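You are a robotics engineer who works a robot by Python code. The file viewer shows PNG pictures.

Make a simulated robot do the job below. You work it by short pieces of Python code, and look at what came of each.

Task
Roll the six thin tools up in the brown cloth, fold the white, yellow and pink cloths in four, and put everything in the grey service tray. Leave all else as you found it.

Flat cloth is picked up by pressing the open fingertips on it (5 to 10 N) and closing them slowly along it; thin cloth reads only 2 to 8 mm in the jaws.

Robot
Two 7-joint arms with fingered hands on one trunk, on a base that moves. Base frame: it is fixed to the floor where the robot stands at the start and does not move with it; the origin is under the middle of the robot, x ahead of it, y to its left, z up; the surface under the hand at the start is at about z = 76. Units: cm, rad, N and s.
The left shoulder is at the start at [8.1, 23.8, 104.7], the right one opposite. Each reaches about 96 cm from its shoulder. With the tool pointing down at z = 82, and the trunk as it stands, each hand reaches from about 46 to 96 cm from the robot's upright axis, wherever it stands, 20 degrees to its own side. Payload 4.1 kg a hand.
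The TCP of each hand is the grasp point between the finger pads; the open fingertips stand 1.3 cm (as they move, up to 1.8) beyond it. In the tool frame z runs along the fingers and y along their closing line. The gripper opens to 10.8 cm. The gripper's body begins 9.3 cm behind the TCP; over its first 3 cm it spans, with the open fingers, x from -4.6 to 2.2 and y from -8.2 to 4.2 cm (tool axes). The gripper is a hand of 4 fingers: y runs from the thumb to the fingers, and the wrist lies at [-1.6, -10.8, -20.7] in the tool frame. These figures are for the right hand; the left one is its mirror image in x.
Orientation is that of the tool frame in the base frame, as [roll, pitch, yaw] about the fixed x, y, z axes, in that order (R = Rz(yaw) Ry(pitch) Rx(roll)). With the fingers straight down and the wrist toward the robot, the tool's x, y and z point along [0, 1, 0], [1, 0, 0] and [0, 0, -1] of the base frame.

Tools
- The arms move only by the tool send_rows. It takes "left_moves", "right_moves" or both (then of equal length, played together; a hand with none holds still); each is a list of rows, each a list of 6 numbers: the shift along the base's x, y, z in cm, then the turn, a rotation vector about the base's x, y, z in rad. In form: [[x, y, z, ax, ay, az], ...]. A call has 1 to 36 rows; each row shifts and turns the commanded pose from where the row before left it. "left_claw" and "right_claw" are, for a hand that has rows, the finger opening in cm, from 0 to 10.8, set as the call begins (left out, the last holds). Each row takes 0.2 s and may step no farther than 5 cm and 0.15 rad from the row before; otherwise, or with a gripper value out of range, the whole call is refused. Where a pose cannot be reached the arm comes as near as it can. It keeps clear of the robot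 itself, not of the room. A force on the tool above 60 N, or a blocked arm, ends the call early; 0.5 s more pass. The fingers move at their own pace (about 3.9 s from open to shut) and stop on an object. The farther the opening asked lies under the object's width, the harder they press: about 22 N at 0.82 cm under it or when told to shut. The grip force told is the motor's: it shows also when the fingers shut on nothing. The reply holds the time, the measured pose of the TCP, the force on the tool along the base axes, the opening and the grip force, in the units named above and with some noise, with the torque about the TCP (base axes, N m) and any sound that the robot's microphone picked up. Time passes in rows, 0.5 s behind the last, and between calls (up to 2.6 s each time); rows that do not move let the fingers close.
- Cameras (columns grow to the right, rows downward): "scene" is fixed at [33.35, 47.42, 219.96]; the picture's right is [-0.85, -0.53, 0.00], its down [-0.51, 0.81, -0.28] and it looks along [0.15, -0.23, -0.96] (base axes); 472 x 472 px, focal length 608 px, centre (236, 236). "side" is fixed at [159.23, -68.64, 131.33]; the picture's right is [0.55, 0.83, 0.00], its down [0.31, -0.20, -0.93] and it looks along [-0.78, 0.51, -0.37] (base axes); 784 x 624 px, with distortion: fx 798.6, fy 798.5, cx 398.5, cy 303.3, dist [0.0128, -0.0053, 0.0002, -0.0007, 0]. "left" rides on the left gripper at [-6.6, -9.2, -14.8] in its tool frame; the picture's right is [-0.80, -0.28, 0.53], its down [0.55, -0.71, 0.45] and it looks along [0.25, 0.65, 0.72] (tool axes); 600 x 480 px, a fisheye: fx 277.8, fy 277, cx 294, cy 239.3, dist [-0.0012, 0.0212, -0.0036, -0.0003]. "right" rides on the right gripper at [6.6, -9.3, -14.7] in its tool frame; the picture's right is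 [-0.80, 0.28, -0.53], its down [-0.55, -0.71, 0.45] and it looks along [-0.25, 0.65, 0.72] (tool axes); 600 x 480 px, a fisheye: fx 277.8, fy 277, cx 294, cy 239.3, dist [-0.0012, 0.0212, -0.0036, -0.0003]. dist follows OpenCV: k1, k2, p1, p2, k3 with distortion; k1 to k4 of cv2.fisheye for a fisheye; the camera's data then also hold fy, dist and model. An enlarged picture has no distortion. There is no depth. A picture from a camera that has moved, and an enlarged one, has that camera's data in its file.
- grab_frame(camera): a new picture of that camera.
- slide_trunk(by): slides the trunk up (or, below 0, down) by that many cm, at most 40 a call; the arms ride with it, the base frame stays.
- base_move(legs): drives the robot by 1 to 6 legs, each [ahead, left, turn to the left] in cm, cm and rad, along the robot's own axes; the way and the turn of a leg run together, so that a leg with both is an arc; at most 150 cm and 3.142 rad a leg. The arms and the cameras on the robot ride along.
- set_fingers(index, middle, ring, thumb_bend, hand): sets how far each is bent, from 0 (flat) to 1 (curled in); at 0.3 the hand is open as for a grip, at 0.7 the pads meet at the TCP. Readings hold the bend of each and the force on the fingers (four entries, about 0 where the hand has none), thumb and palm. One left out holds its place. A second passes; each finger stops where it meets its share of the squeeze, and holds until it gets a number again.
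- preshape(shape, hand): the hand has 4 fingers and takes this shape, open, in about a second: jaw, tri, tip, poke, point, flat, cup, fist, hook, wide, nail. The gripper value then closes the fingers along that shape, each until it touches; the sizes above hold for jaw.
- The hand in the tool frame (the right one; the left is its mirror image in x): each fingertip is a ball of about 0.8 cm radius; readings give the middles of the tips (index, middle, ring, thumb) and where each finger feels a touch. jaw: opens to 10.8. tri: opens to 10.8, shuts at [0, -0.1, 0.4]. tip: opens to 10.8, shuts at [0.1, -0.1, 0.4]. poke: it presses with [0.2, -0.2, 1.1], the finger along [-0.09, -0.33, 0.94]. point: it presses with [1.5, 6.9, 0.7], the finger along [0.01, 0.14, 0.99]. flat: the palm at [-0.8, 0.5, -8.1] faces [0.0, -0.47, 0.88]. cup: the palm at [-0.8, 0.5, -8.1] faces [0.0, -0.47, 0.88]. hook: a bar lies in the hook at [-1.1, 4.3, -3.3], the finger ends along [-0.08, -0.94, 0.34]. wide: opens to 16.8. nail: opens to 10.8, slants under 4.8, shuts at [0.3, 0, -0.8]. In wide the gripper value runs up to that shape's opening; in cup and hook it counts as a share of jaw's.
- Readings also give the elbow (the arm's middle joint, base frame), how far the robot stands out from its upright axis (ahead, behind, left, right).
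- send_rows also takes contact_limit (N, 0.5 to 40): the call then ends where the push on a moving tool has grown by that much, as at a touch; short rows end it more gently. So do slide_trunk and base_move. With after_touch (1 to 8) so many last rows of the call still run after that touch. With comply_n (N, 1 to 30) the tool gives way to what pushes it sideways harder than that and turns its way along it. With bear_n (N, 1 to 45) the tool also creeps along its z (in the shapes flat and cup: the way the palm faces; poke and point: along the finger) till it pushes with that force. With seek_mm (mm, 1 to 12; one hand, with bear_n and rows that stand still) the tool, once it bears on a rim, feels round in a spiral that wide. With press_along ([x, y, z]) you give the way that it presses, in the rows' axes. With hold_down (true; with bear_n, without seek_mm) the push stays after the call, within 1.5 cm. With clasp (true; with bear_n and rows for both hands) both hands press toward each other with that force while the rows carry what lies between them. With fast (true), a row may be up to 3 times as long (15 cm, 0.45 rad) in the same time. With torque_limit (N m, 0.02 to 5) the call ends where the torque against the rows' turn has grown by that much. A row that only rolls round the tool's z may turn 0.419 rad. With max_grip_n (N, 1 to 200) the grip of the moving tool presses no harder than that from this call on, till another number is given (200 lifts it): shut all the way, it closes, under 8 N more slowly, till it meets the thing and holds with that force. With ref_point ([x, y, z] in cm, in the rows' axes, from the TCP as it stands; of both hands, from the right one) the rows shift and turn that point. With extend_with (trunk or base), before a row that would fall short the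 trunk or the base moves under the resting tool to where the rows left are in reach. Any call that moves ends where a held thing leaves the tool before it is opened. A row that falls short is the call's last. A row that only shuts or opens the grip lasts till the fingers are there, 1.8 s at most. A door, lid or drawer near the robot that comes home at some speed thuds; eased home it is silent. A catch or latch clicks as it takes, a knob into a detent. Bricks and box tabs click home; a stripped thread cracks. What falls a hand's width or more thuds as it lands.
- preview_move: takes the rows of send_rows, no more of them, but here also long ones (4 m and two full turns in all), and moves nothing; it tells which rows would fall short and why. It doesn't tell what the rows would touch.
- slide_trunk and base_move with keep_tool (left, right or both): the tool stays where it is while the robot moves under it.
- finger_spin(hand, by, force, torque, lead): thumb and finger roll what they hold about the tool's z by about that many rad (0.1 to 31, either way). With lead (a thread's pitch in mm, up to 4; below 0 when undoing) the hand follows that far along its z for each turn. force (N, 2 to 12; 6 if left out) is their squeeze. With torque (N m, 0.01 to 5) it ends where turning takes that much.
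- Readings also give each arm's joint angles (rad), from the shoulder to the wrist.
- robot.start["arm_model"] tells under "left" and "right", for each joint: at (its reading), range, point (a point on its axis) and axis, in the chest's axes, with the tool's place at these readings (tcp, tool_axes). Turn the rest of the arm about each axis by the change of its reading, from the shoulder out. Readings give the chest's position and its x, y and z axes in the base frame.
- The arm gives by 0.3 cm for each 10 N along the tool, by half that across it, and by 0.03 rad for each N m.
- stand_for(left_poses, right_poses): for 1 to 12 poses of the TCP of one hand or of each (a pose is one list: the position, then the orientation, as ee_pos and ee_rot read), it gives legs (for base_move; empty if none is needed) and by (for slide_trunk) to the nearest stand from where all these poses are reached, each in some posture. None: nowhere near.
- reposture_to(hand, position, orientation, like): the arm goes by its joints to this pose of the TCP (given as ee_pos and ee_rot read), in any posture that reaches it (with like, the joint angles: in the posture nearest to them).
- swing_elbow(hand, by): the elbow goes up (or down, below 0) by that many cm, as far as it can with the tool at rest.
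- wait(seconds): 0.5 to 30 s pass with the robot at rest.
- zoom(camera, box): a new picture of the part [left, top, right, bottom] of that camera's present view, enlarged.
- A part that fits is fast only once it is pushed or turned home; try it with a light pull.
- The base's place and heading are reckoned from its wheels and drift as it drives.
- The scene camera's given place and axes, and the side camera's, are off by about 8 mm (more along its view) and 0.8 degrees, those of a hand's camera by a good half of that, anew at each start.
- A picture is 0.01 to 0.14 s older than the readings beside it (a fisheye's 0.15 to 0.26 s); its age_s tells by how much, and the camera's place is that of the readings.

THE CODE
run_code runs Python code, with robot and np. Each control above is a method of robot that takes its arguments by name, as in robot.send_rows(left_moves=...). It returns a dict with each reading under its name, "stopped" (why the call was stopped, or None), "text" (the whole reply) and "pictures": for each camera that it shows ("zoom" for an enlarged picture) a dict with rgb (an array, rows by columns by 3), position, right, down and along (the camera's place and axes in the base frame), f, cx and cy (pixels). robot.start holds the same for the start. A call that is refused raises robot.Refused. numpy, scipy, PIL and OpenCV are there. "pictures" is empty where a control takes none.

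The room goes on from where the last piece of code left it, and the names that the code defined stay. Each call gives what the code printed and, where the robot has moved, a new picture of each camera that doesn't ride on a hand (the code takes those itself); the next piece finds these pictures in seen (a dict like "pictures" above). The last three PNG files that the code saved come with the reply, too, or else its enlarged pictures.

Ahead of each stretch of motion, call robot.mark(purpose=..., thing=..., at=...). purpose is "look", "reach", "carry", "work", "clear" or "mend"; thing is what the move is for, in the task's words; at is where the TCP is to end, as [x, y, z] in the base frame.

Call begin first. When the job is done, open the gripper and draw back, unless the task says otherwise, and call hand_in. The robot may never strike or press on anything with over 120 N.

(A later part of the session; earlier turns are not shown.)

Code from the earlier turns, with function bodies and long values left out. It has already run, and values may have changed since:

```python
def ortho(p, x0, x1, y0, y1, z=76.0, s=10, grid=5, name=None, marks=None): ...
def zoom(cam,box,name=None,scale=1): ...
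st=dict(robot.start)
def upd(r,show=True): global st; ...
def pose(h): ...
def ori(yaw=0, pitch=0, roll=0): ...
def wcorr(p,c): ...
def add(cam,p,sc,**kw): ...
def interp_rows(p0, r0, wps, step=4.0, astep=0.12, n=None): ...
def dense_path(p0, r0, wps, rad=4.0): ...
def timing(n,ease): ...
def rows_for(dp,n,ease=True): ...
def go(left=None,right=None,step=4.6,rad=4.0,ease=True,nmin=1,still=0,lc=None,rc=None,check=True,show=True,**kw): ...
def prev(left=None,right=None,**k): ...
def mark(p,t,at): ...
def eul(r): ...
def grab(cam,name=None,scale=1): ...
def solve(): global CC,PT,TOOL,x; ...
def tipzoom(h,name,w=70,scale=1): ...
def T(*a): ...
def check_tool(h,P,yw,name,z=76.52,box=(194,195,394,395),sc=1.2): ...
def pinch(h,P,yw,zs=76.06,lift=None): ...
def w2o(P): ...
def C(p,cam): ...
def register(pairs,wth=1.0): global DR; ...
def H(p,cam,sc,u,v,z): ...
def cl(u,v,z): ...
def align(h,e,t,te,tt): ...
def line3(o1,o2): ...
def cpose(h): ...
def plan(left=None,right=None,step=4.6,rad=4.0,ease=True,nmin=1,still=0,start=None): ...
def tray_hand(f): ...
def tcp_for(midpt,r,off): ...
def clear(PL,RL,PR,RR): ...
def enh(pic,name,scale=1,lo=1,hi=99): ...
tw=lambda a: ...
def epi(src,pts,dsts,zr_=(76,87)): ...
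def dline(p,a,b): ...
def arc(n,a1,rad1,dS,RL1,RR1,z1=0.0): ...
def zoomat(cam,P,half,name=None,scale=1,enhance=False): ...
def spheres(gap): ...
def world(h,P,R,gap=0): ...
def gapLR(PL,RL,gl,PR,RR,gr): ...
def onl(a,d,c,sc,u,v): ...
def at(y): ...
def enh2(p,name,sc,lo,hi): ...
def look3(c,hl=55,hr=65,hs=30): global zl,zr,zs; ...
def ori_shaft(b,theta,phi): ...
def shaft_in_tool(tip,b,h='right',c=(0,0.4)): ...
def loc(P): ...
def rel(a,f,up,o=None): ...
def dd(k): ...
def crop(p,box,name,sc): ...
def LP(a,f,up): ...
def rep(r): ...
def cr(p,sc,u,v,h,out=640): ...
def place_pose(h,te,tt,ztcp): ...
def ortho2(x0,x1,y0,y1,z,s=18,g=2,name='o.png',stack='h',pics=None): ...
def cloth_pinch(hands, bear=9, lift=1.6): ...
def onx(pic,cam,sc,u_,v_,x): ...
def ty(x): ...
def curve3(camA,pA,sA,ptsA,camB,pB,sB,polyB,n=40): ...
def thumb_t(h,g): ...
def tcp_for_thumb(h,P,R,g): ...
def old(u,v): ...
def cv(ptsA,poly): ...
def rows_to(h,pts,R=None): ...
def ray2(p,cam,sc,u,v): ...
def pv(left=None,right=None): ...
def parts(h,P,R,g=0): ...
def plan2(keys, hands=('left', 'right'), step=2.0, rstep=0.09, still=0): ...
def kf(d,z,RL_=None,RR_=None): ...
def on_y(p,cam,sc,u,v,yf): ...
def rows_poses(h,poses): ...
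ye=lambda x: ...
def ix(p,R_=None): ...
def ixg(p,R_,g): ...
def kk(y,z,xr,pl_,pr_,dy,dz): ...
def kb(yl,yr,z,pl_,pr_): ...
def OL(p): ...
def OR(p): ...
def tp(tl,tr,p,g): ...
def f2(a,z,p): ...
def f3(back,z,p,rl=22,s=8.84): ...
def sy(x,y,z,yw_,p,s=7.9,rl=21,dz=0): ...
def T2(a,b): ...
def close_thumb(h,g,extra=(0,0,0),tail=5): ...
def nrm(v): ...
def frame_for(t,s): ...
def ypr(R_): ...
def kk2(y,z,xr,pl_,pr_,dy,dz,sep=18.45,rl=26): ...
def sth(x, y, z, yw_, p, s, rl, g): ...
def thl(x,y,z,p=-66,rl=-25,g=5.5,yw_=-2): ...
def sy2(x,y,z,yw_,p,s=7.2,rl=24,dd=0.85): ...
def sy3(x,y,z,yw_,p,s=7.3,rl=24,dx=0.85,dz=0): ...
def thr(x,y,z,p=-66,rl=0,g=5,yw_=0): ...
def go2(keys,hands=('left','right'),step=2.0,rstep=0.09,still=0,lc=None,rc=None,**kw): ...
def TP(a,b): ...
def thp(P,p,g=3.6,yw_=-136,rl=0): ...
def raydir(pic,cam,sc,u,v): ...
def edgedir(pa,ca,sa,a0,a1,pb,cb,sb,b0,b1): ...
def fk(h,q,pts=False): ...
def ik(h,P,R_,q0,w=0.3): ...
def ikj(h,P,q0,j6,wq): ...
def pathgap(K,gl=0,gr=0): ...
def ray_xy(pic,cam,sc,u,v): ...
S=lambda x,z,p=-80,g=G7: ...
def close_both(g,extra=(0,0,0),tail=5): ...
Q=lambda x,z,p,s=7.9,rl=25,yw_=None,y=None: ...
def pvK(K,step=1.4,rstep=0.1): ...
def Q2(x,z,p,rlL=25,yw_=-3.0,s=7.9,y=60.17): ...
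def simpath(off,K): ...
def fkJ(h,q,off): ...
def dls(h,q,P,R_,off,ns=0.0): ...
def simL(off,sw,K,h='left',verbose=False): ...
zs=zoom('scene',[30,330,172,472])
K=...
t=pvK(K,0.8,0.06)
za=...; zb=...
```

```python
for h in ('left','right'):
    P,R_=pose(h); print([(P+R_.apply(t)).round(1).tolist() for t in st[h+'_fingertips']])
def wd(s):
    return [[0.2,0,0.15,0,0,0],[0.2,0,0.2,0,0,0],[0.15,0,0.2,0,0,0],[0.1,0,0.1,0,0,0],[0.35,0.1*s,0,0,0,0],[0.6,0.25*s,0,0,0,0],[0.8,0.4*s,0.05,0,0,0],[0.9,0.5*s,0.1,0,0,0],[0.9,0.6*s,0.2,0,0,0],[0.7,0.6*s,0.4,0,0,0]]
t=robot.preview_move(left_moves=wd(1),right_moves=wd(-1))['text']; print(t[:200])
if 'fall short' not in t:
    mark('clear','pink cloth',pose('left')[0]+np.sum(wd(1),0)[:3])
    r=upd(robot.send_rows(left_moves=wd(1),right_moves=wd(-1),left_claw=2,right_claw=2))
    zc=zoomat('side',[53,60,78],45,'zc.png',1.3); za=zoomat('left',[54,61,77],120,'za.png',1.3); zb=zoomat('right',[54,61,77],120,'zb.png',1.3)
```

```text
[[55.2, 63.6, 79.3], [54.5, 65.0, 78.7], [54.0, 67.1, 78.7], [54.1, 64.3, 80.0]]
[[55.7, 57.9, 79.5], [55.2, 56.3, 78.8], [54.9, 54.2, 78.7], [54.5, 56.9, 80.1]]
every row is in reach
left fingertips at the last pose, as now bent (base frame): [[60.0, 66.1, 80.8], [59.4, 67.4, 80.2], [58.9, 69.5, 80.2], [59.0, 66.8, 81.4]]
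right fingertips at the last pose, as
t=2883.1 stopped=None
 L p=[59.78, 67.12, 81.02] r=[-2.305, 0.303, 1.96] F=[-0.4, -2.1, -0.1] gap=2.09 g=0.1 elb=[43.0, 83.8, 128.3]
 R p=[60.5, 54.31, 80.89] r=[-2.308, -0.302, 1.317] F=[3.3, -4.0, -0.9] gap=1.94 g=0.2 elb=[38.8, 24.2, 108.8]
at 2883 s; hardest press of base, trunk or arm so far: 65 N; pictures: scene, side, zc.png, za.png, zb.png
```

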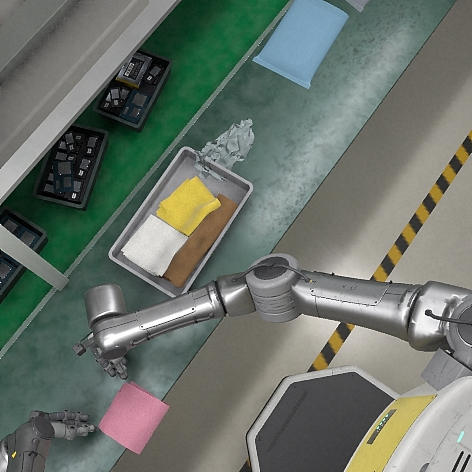

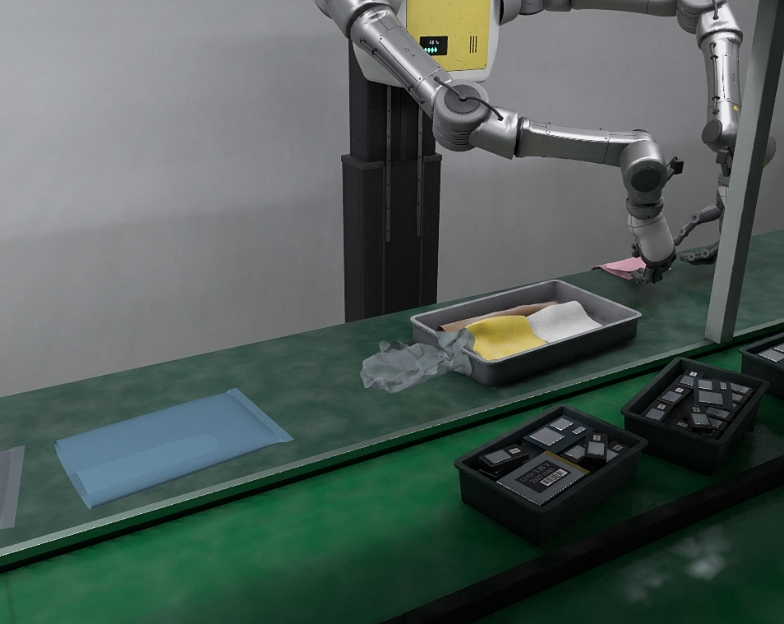

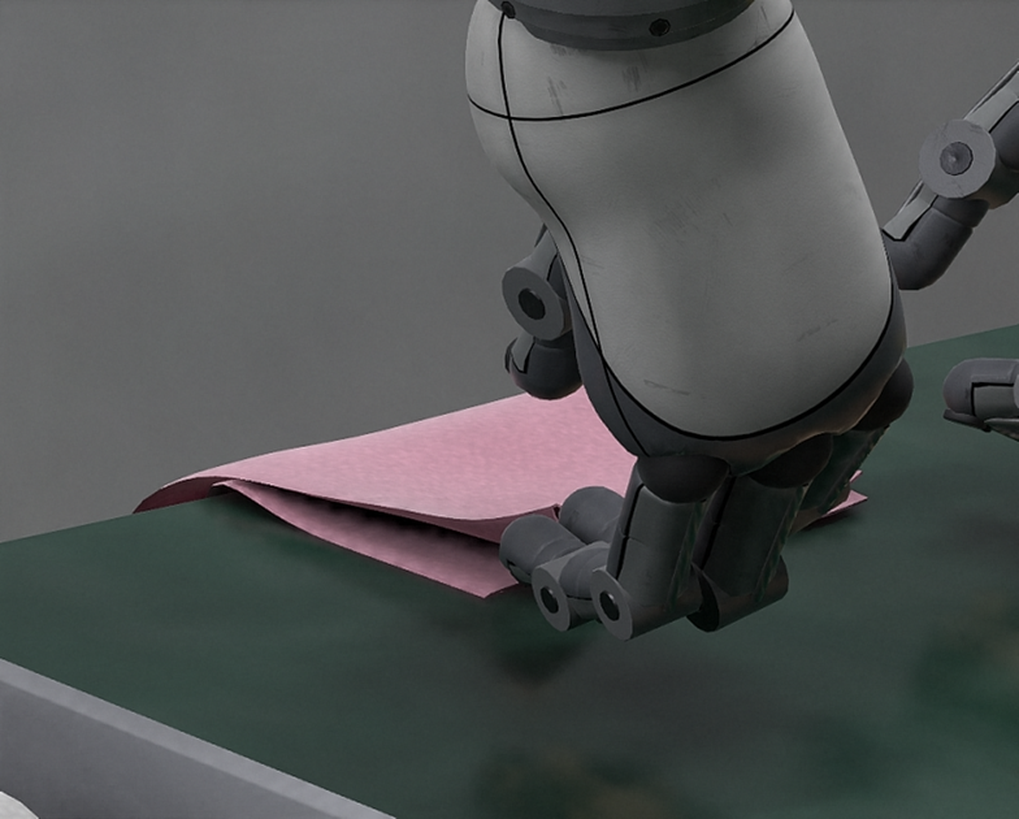

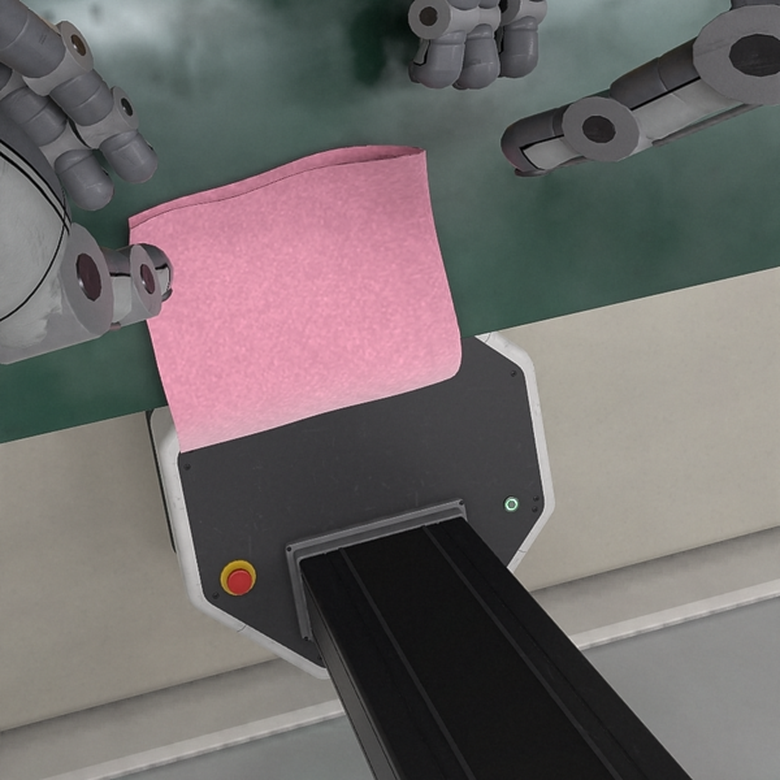

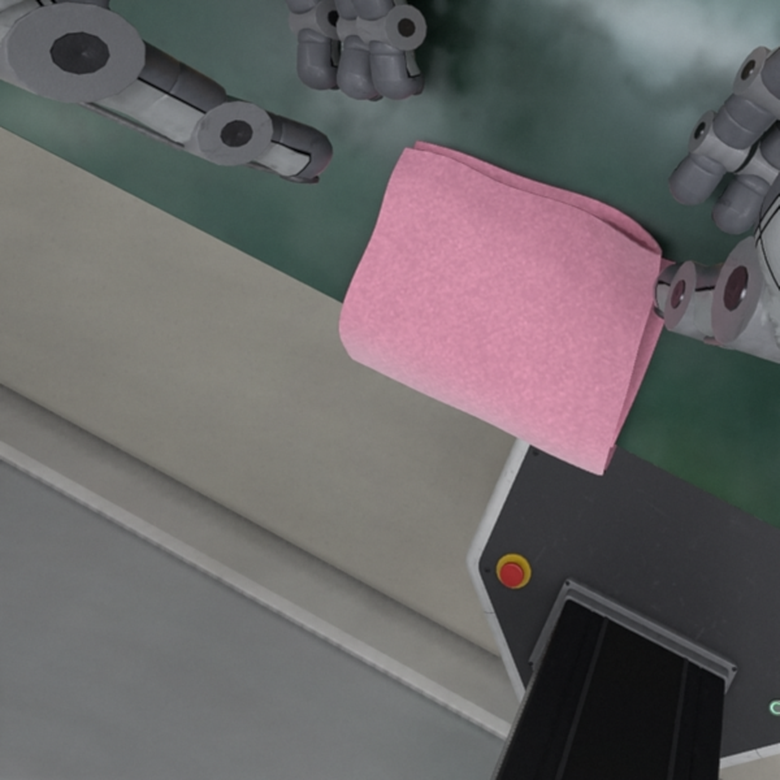

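```python
print('fold left',T(('left',za,1.3,181,452),('right',zb,1.3,351,359)),'fold right',T(('left',za,1.3,455,376),('right',zb,1.3,603,474)))
zs=zoom('scene',[30,330,172,472]); ortho(C(zs,'scene'),38,72,42,76,76.8,26,2,'o.png')
RLq=pose('left')[1]
K=[(([60.5,70,86],RLq),([58,52.5,87],ori(3,18,20))),
   (([60.5,74,93],ori(4,42,-25)),([48,55.5,90],ori(0,-32,10))),
   (([60,77,99],ori(4,40,-25)),thr(43.3,60.5,84.3,-78,3,5.5,-2))]
print(pathgap(K,2,5.5)); t=pvK(K,2.0,0.1); print(t)
if t=='ok':
    mark('reach','pink cloth',K[-1][1][0]-[0,0,12])
    r=go2(K,step=2.0,rstep=0.1,rc=5.5)
    r=upd(robot.slide_trunk(by=-12)); print(st['left_joint angles'],st['right_joint angles'])
    zb=zoomat('right',[48,60.5,75],90,'zb.png',1.5); za=zoomat('left',[49,60.5,76],70,'za.png',1.3)
```

```text
fold left (array([47.67, 66.75, 75.52]), array([0.08, 0.08])) fold right (array([47.75, 54.55, 75.73]), array([0.15, 0.15]))
(array([ 9.5, 13.1]), array([22. , 25.5]))
26 right hand would fall short: row 24, 25 (row 24: the arm would meet the robot's body; short by 0.6 cm and 0.07 rad; the last pose is in reach with the trunk moved by -10.0 cm; with extend_with the robot looks for a place from whic
at 2883 s; hardest press of base, trunk or arm so far: 65 N; pictures: scene, side, o.png
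```

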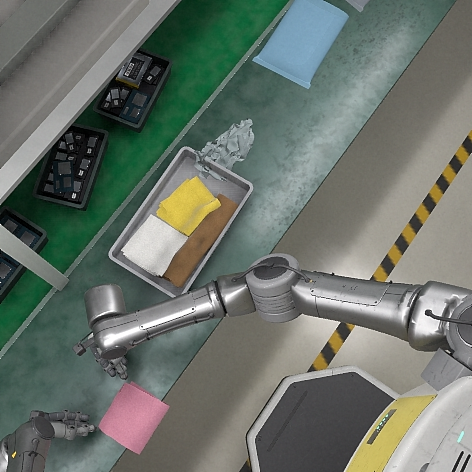

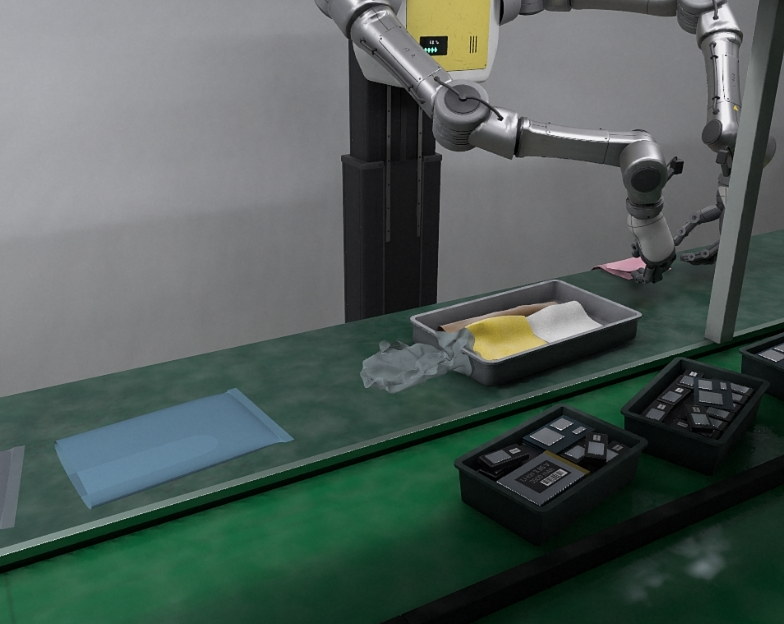

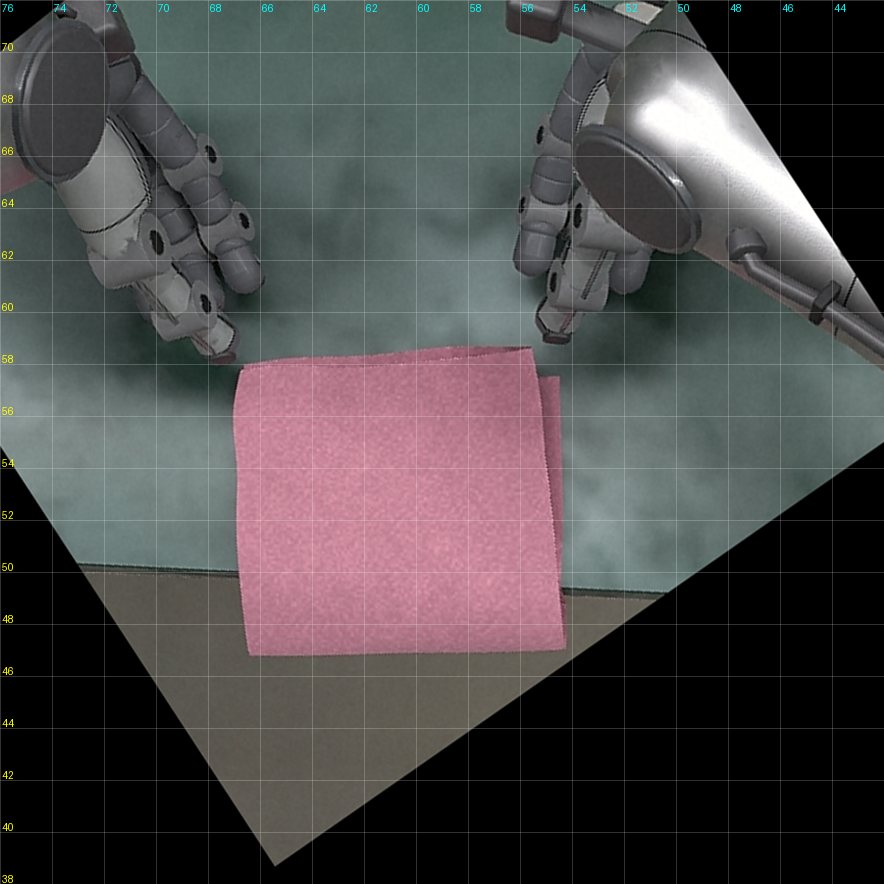

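```python
RT_=20
K=[(([60.5,70,86],RLq),([58,52.5,87],ori(3,18,22))),
   (([60.5,74,93],ori(4,42,-25)),([48,55.5,90],ori(0,-32,21))),
   (([60,77,99],ori(4,40,-25)),thr(43.8,60.3,84.5,-76,RT_,5.5,-1))]
print(pathgap(K,2,5.5)); t=pvK(K,2.0,0.1); print(t)
if t=='ok':
    mark('reach','pink cloth',K[-1][1][0]-[0,0,12])
    r=go2(K,step=2.0,rstep=0.1,rc=5.5)
    r=upd(robot.slide_trunk(by=-12)); print(st['left_joint angles'],st['right_joint angles'])
    zb=zoomat('right',[48,60.5,75],90,'zb.png',1.5); za=zoomat('left',[49,60.5,76],70,'za.png',1.3)
```

```text
(array([ 9.5, 13.1]), array([22. , 25.3]))
ok
t=2889.0 stopped=None
 L p=[60.08, 76.96, 98.95] r=[-2.394, 0.321, 1.932] F=[-0.2, -0.6, -0.8] gap=2.09 g=0.1 elb=[35.3, 91.6, 140.8]
 R p=[44.28, 60.44, 88.12] r=[1.803, -0.082, 1.896] F=[0.3, -1.0, -3.4] gap=5.17 g=0.0 elb=[24.6, 21.6, 95.7]
t=2891.1 stopped=None
 L p=[60.06, 76.95, 87.06] r=[-2.397, 0.33, 1.931] F=[-0.3, -0.3, 0.0] gap=2.09 g=0.0 elb=[35.31, 91.7, 128.7]
 R p=[44.23, 60.42, 76.27] r=[1.803, -0.082, 1.896] F=[0.7, -1.4, -3.8] gap=5.17 g=0.0 elb=[24.8, 21.7, 83.9]
[1.649, 1.257, -2.105, 1.597, 2.316, -0.798, 0.578] [0.534, -0.014, -1.737, 1.105, -1.487, -1.553, 2.234]
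at 2891 s; hardest press of base, trunk or arm so far: 65 N; pictures: scene, side, zb.png, za.png
```

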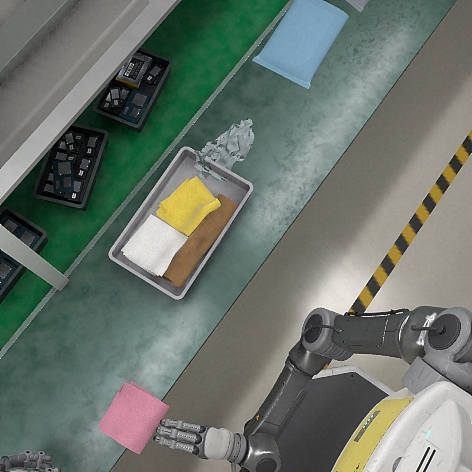

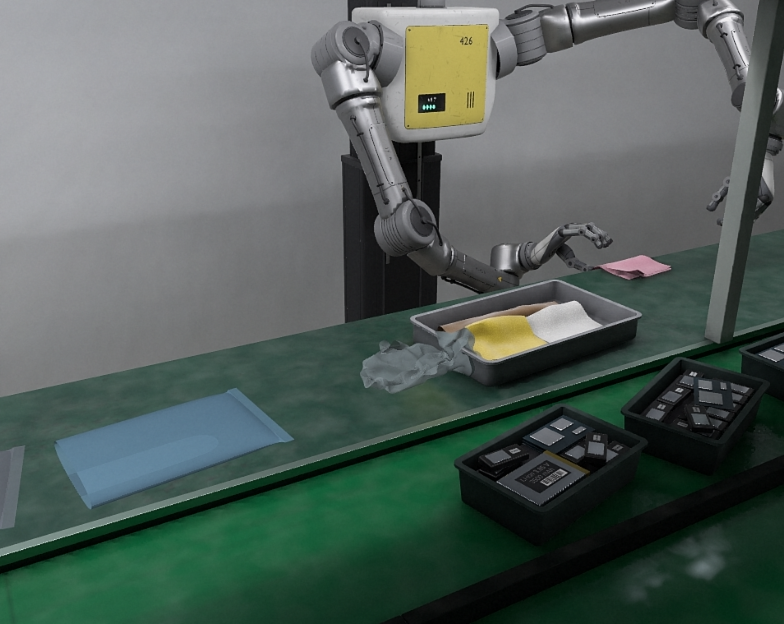

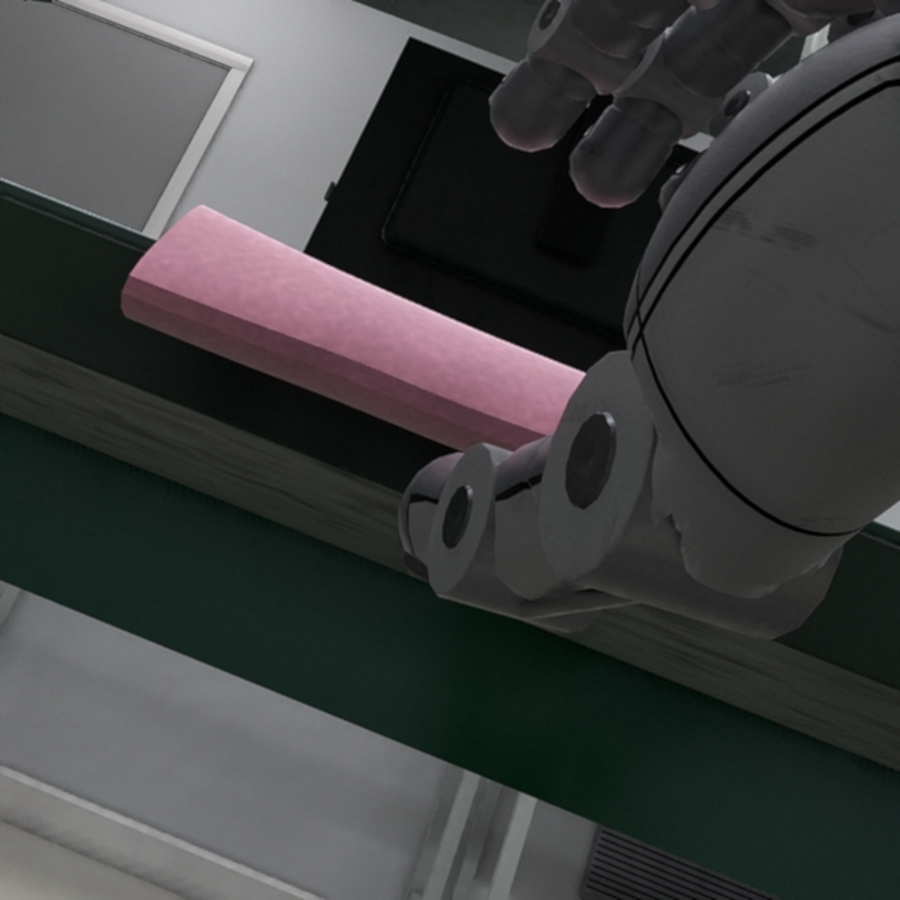

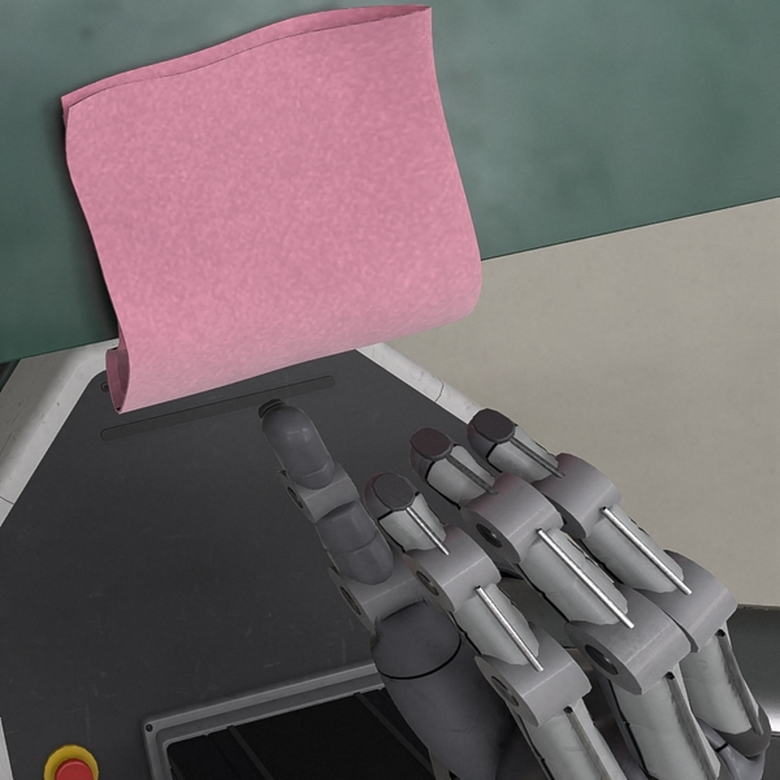

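```python
z1=zoomat('right',[48,66,75],25,'z1.png',1.2); z2=zoomat('left',[48,66,75],20,'z2.png',1.2)
print(T(('left',za,1.3,119,413),('right',zb,1.5,128,277)), T(('left',za,1.3,107,357),('right',zb,1.5,123,312)))
for uv in [(300,385),(450,443)]: print([onx(zb,'right',1.5,*uv,x_).round(1).tolist() for x_ in (48,49)])
print('slab top',onx(zb,'right',1.5,80,210,50.1).round(2),'slab bottom',onx(zb,'right',1.5,200,412,49.9).round(2))
print('edge',[H(za,'left',1.3,u,v,76.06).round(2) for u,v in [(50,352),(600,236)]])
P,R_=pose('right'); th=P+R_.apply(st['right_fingertips'][3]); print(th,T(('left',za,1.3,283,425),('right',zb,1.5,448,505)))
```

```text
(array([46.67, 66.64, 74.44]), array([0.09, 0.09])) (array([48.46, 66.68, 74.17]), array([0.28, 0.28]))
[[48.0, 63.4, 74.0], [49.0, 63.5, 74.2]]
[[48.0, 60.5, 74.1], [49.0, 60.4, 74.2]]
slab top [50.1  69.11 75.87] slab bottom [49.9  65.08 73.14]
edge [array([50.03, 68.84, 76.06]), array([48.89, 49.62, 76.06])]
[43.77209617 60.28721332 72.72449696] (array([43.8 , 60.3 , 72.74]), array([0.14, 0.14]))
at 2891 s; hardest press of base, trunk or arm so far: 65 N; pictures: z1.png, z2.png
```

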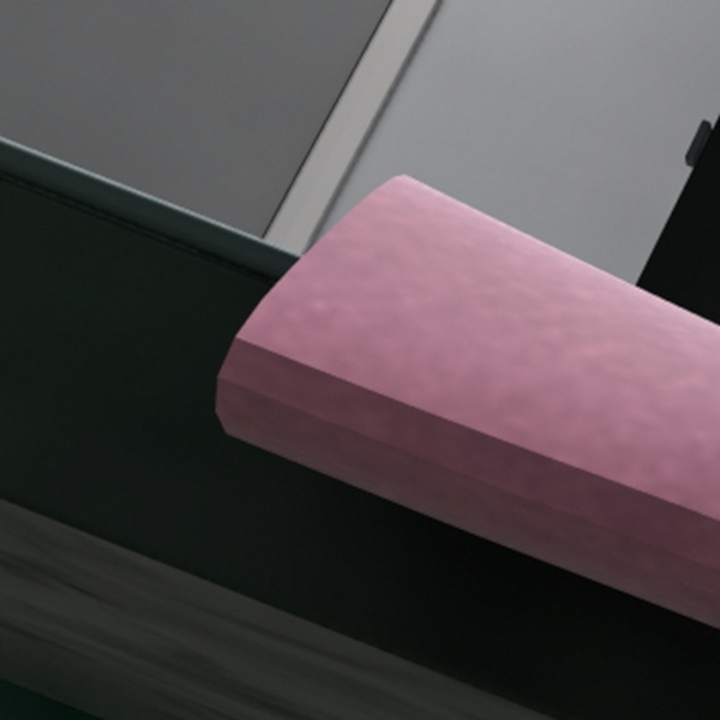

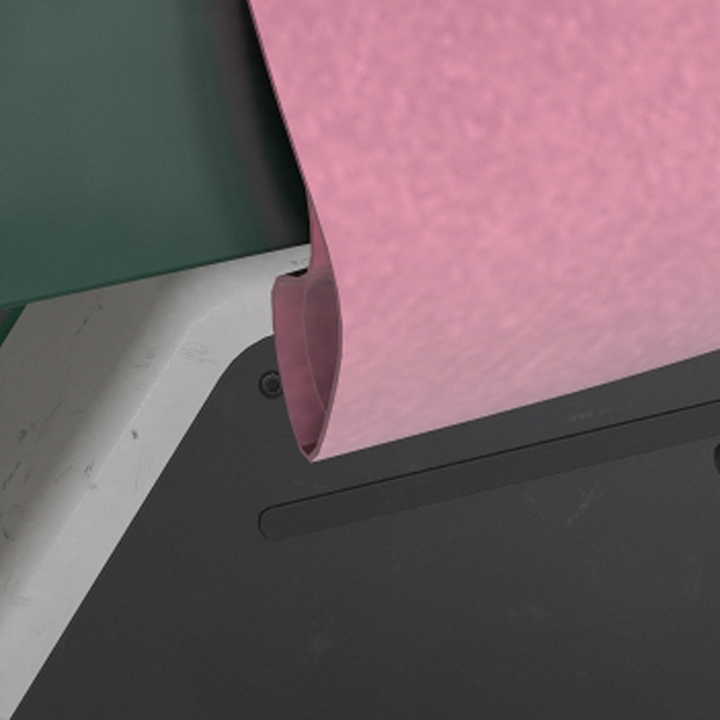

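```python
K=[thr(46.5,60.5,72.75,-76,RT_,5.5,-1),thr(48.35,60.55,72.95,-76,RT_,5.5,-1),thr(48.3,60.55,73.9,-74,RT_,5.5,-1),thr(48.1,60.55,75.1,-69,RT_,5.5,-1),thr(48.15,60.55,76.3,-62,RT_,5.5,-1)]
mark('reach','pink cloth',K[-1][0])
r=go2([(k,) for k in K],hands=('right',),step=0.55,still=0)
zb=zoomat('right',[48,60.5,77],90,'zb.png',1.3); za=zoomat('left',[50,60.5,77],70,'za.png',1.3); zc=zoomat('side',[51,60,77],35,'zc.png',1.2)
```

```text
t=2894.8 stopped=None
 L p=[60.08, 76.96, 86.98] r=[-2.395, 0.33, 1.932] F=[-0.7, -0.8, -0.4] gap=2.09 g=0.1 elb=[35.31, 91.7, 128.7]
 R p=[49.52, 60.75, 79.55] r=[2.033, -0.164, 1.86] F=[0.8, -1.4, -3.3] gap=5.17 g=0.0 elb=[25.7, 19.7, 84.2]
at 2895 s; hardest press of base, trunk or arm so far: 65 N; pictures: scene, side, zb.png, za.png, zc.png
```

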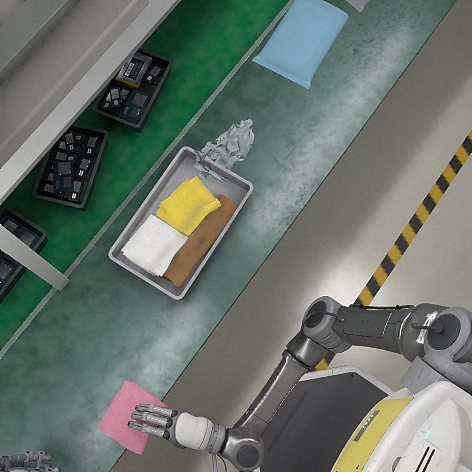

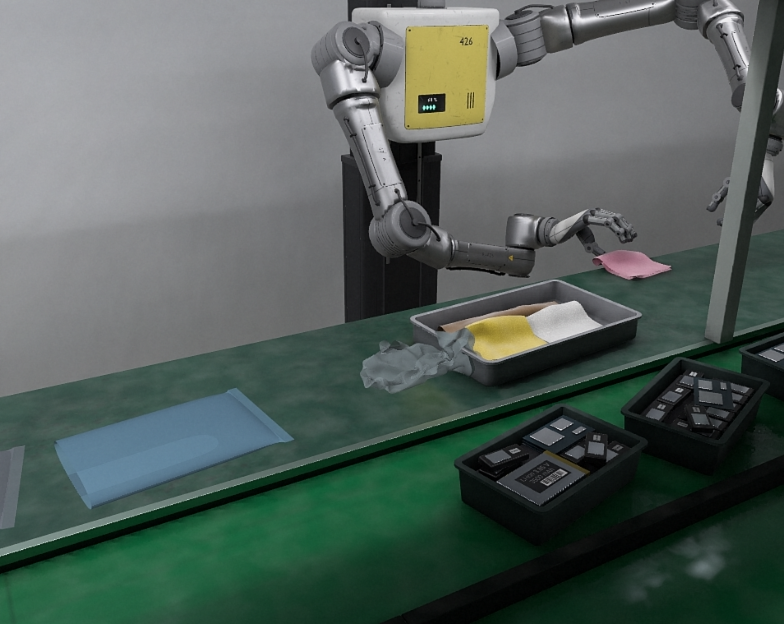

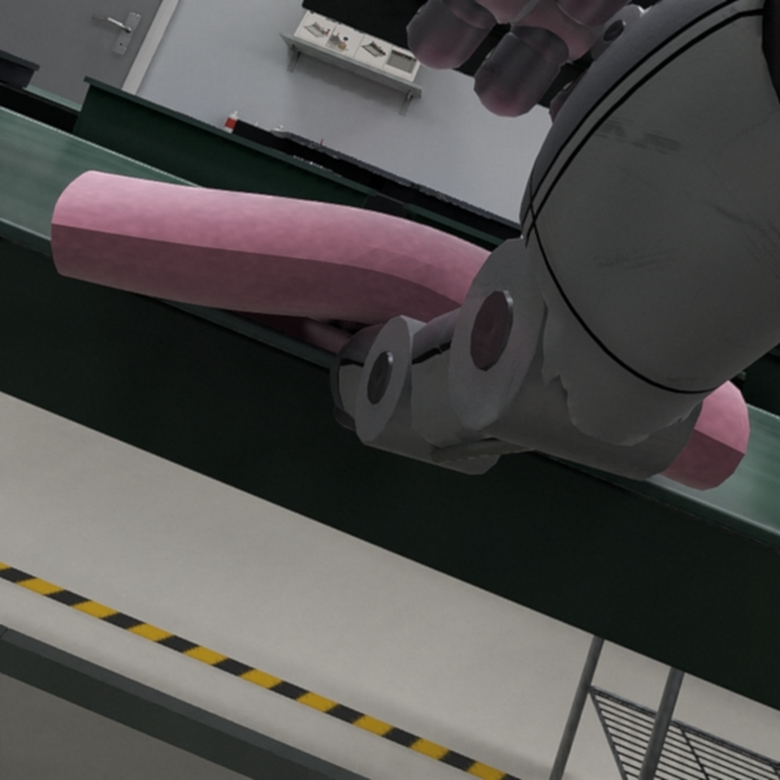

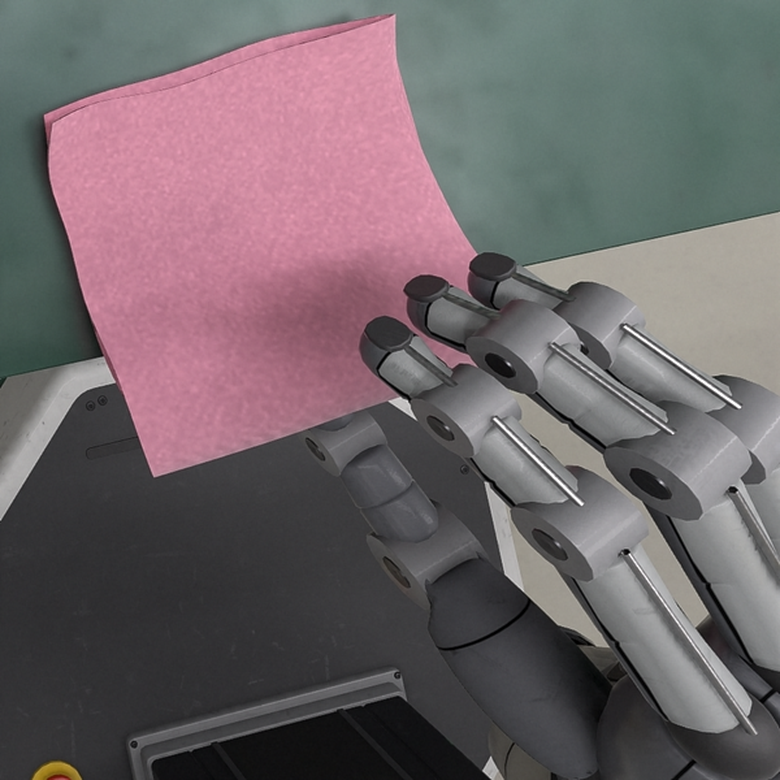

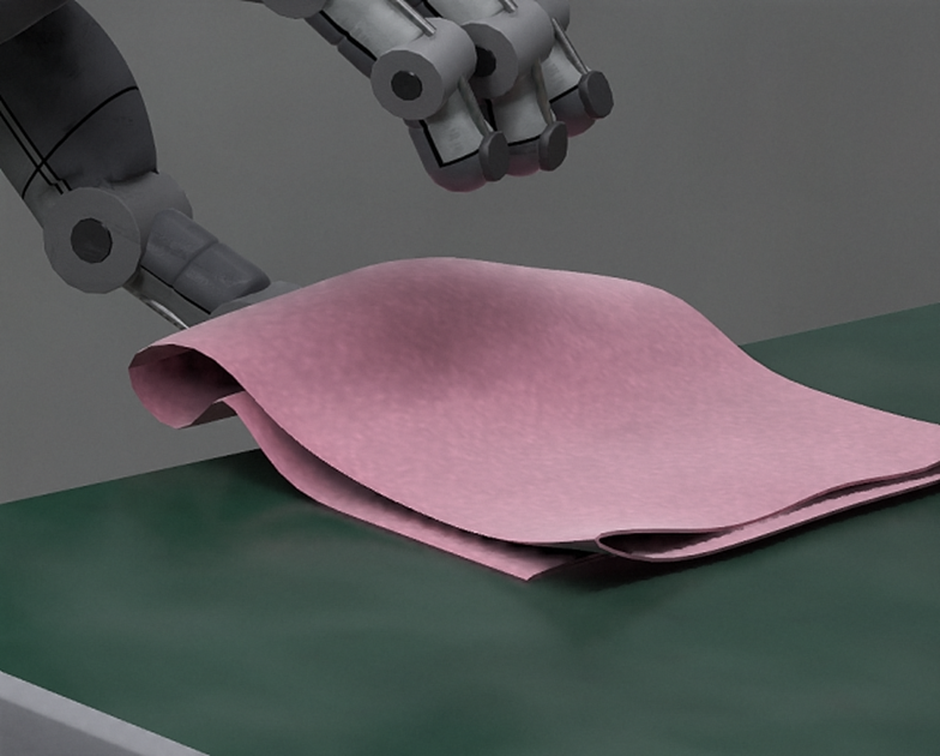

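```python
r=close_thumb('right',5.3,(0,0,0.3))
zb=zoomat('right',[48,60.5,77],90,'zb.png',1.3); zc=zoomat('side',[51,60,77],35,'zc.png',1.2)
zs=zoom('scene',[90,130,270,310]); ortho(C(zs,'scene'),54,86,-6,38,78,20,2,'o.png')
```

```text
t=2898.3 stopped=None
 L p=[60.08, 76.96, 86.98] r=[-2.396, 0.33, 1.931] F=[-0.6, -0.8, -0.4] gap=2.09 g=0.1 elb=[35.31, 91.7, 128.7]
 R p=[48.45, 60.49, 77.61] r=[2.031, -0.161, 1.861] F=[2.1, -0.9, -0.5] gap=0.0 g=22.1 elb=[24.8, 19.7, 83.7]
[[0.77, 0.26, 0.48], [-0.94, 0.36, 0.48], [-2.78, 0.36, 0.22], [0.02, -1.12, 0.44]]
at 2898 s; hardest press of base, trunk or arm so far: 65 N; pictures: scene, side, zb.png, zc.png, o.png
```

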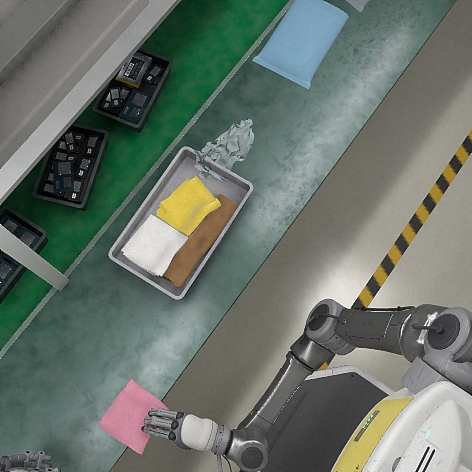

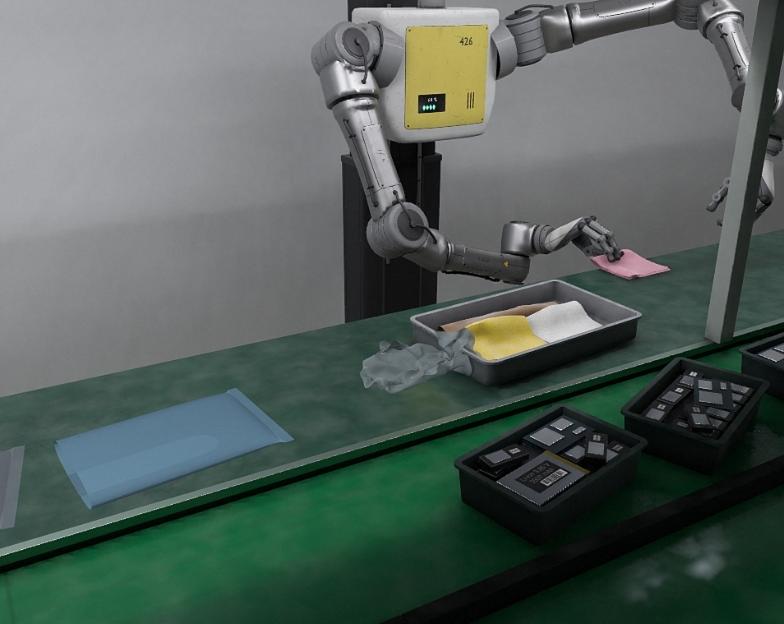

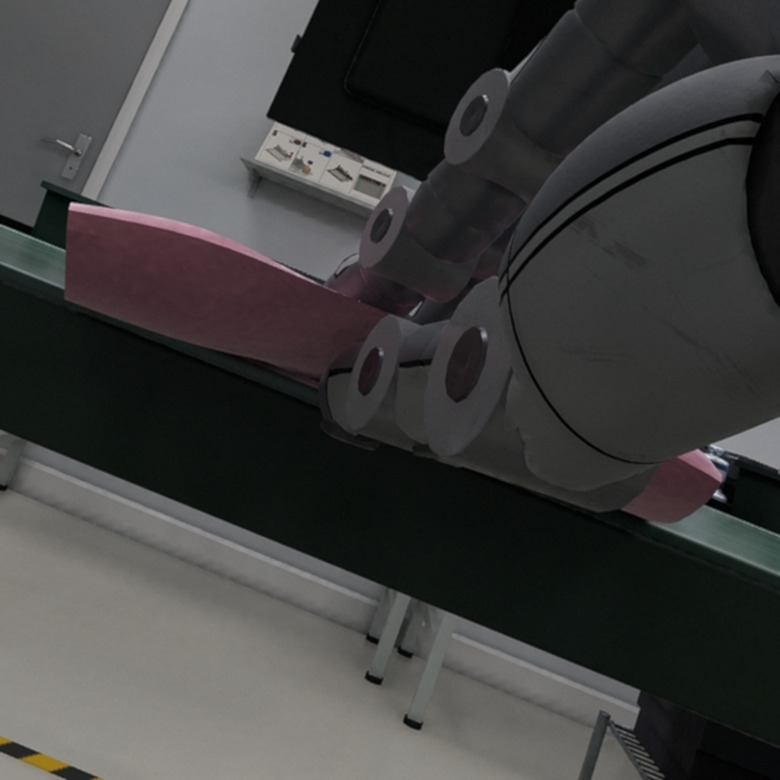

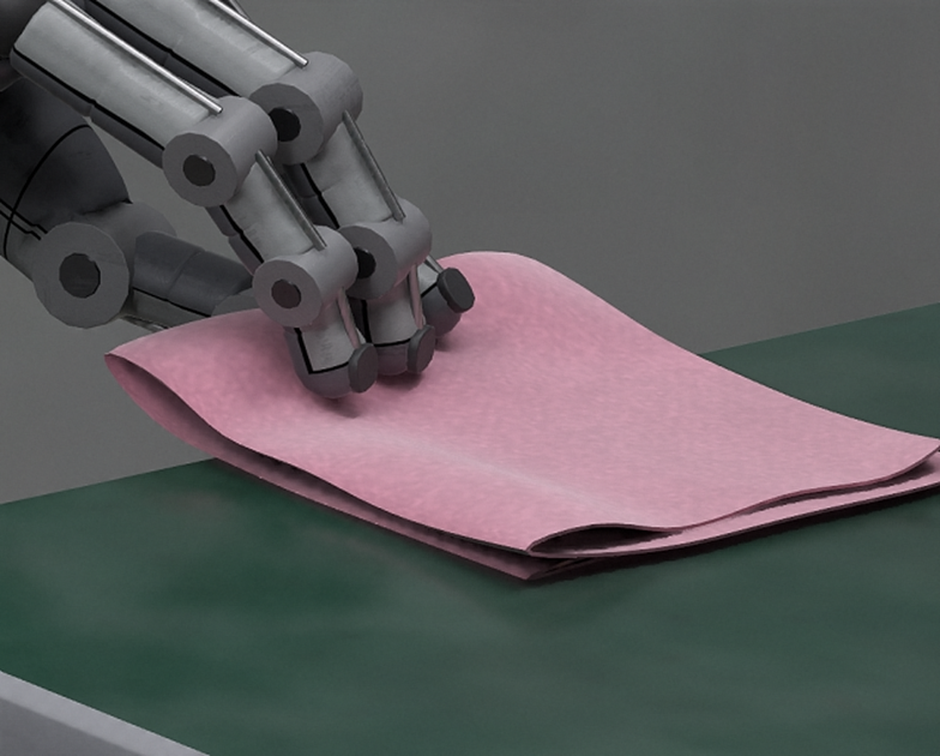

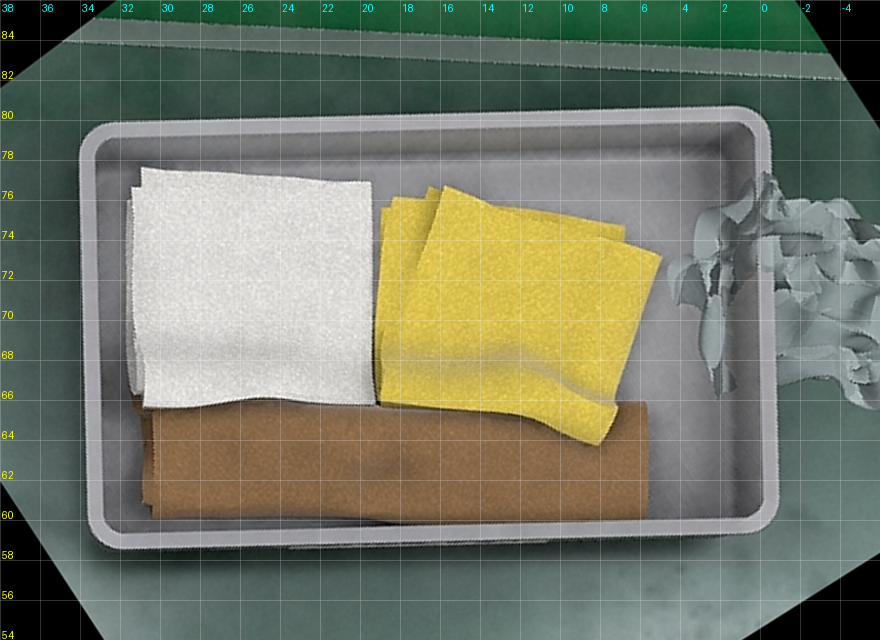

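```python
O=lambda p,yw_=0.5: ori(yw_,p,RT_)
K=[([49.6,60.4,82.5],O(-57,-1)),([53,57.5,89.5],O(-49,-1)),([66,40,93],O(-45,0)),([79,27.2,92.5],O(-45)),([82.3,25.2,89.3],O(-45))]
print(pv(right=K+[([80.3,25.2,85.8],O(-45)),([74,25.2,82.8],O(-45)),([69.2,25.2,81.5],O(-40)),([62,25.2,87],O(-40))]))
mark('carry','pink cloth',[69.2,25.2,81.5])
r=go2([(k,) for k in K],hands=('right',),step=1.7,still=1)
zc=zoomat('side',[76,25,82],85,'zc.png',1.4); zb=zoomat('right',[78,25,80],140,'zb.png',1.4)
```

```text
every row is in reach
t=2906.1 stopped=None
 L p=[60.07, 76.94, 86.99] r=[-2.396, 0.33, 1.931] F=[-0.2, -0.5, -0.3] gap=2.09 g=0.0 elb=[35.2, 91.8, 128.7]
 R p=[79.59, 26.64, 92.17] r=[2.327, -0.246, 1.823] F=[1.9, -1.5, -3.1] gap=0.0 g=22.2 elb=[31.9, -2.8, 96.4]
t=2907.8 stopped=None
 L p=[60.09, 76.95, 86.99] r=[-2.396, 0.33, 1.931] F=[-0.1, -0.4, -0.4] gap=2.09 g=0.1 elb=[35.2, 91.8, 128.7]
 R p=[82.24, 25.12, 89.19] r=[2.328, -0.246, 1.832] F=[1.2, -0.4, -2.2] gap=0.0 g=21.7 elb=[31.8, -0.2, 94.1]
at 2908 s; hardest press of base, trunk or arm so far: 65 N; pictures: scene, side, zc.png, zb.png
```

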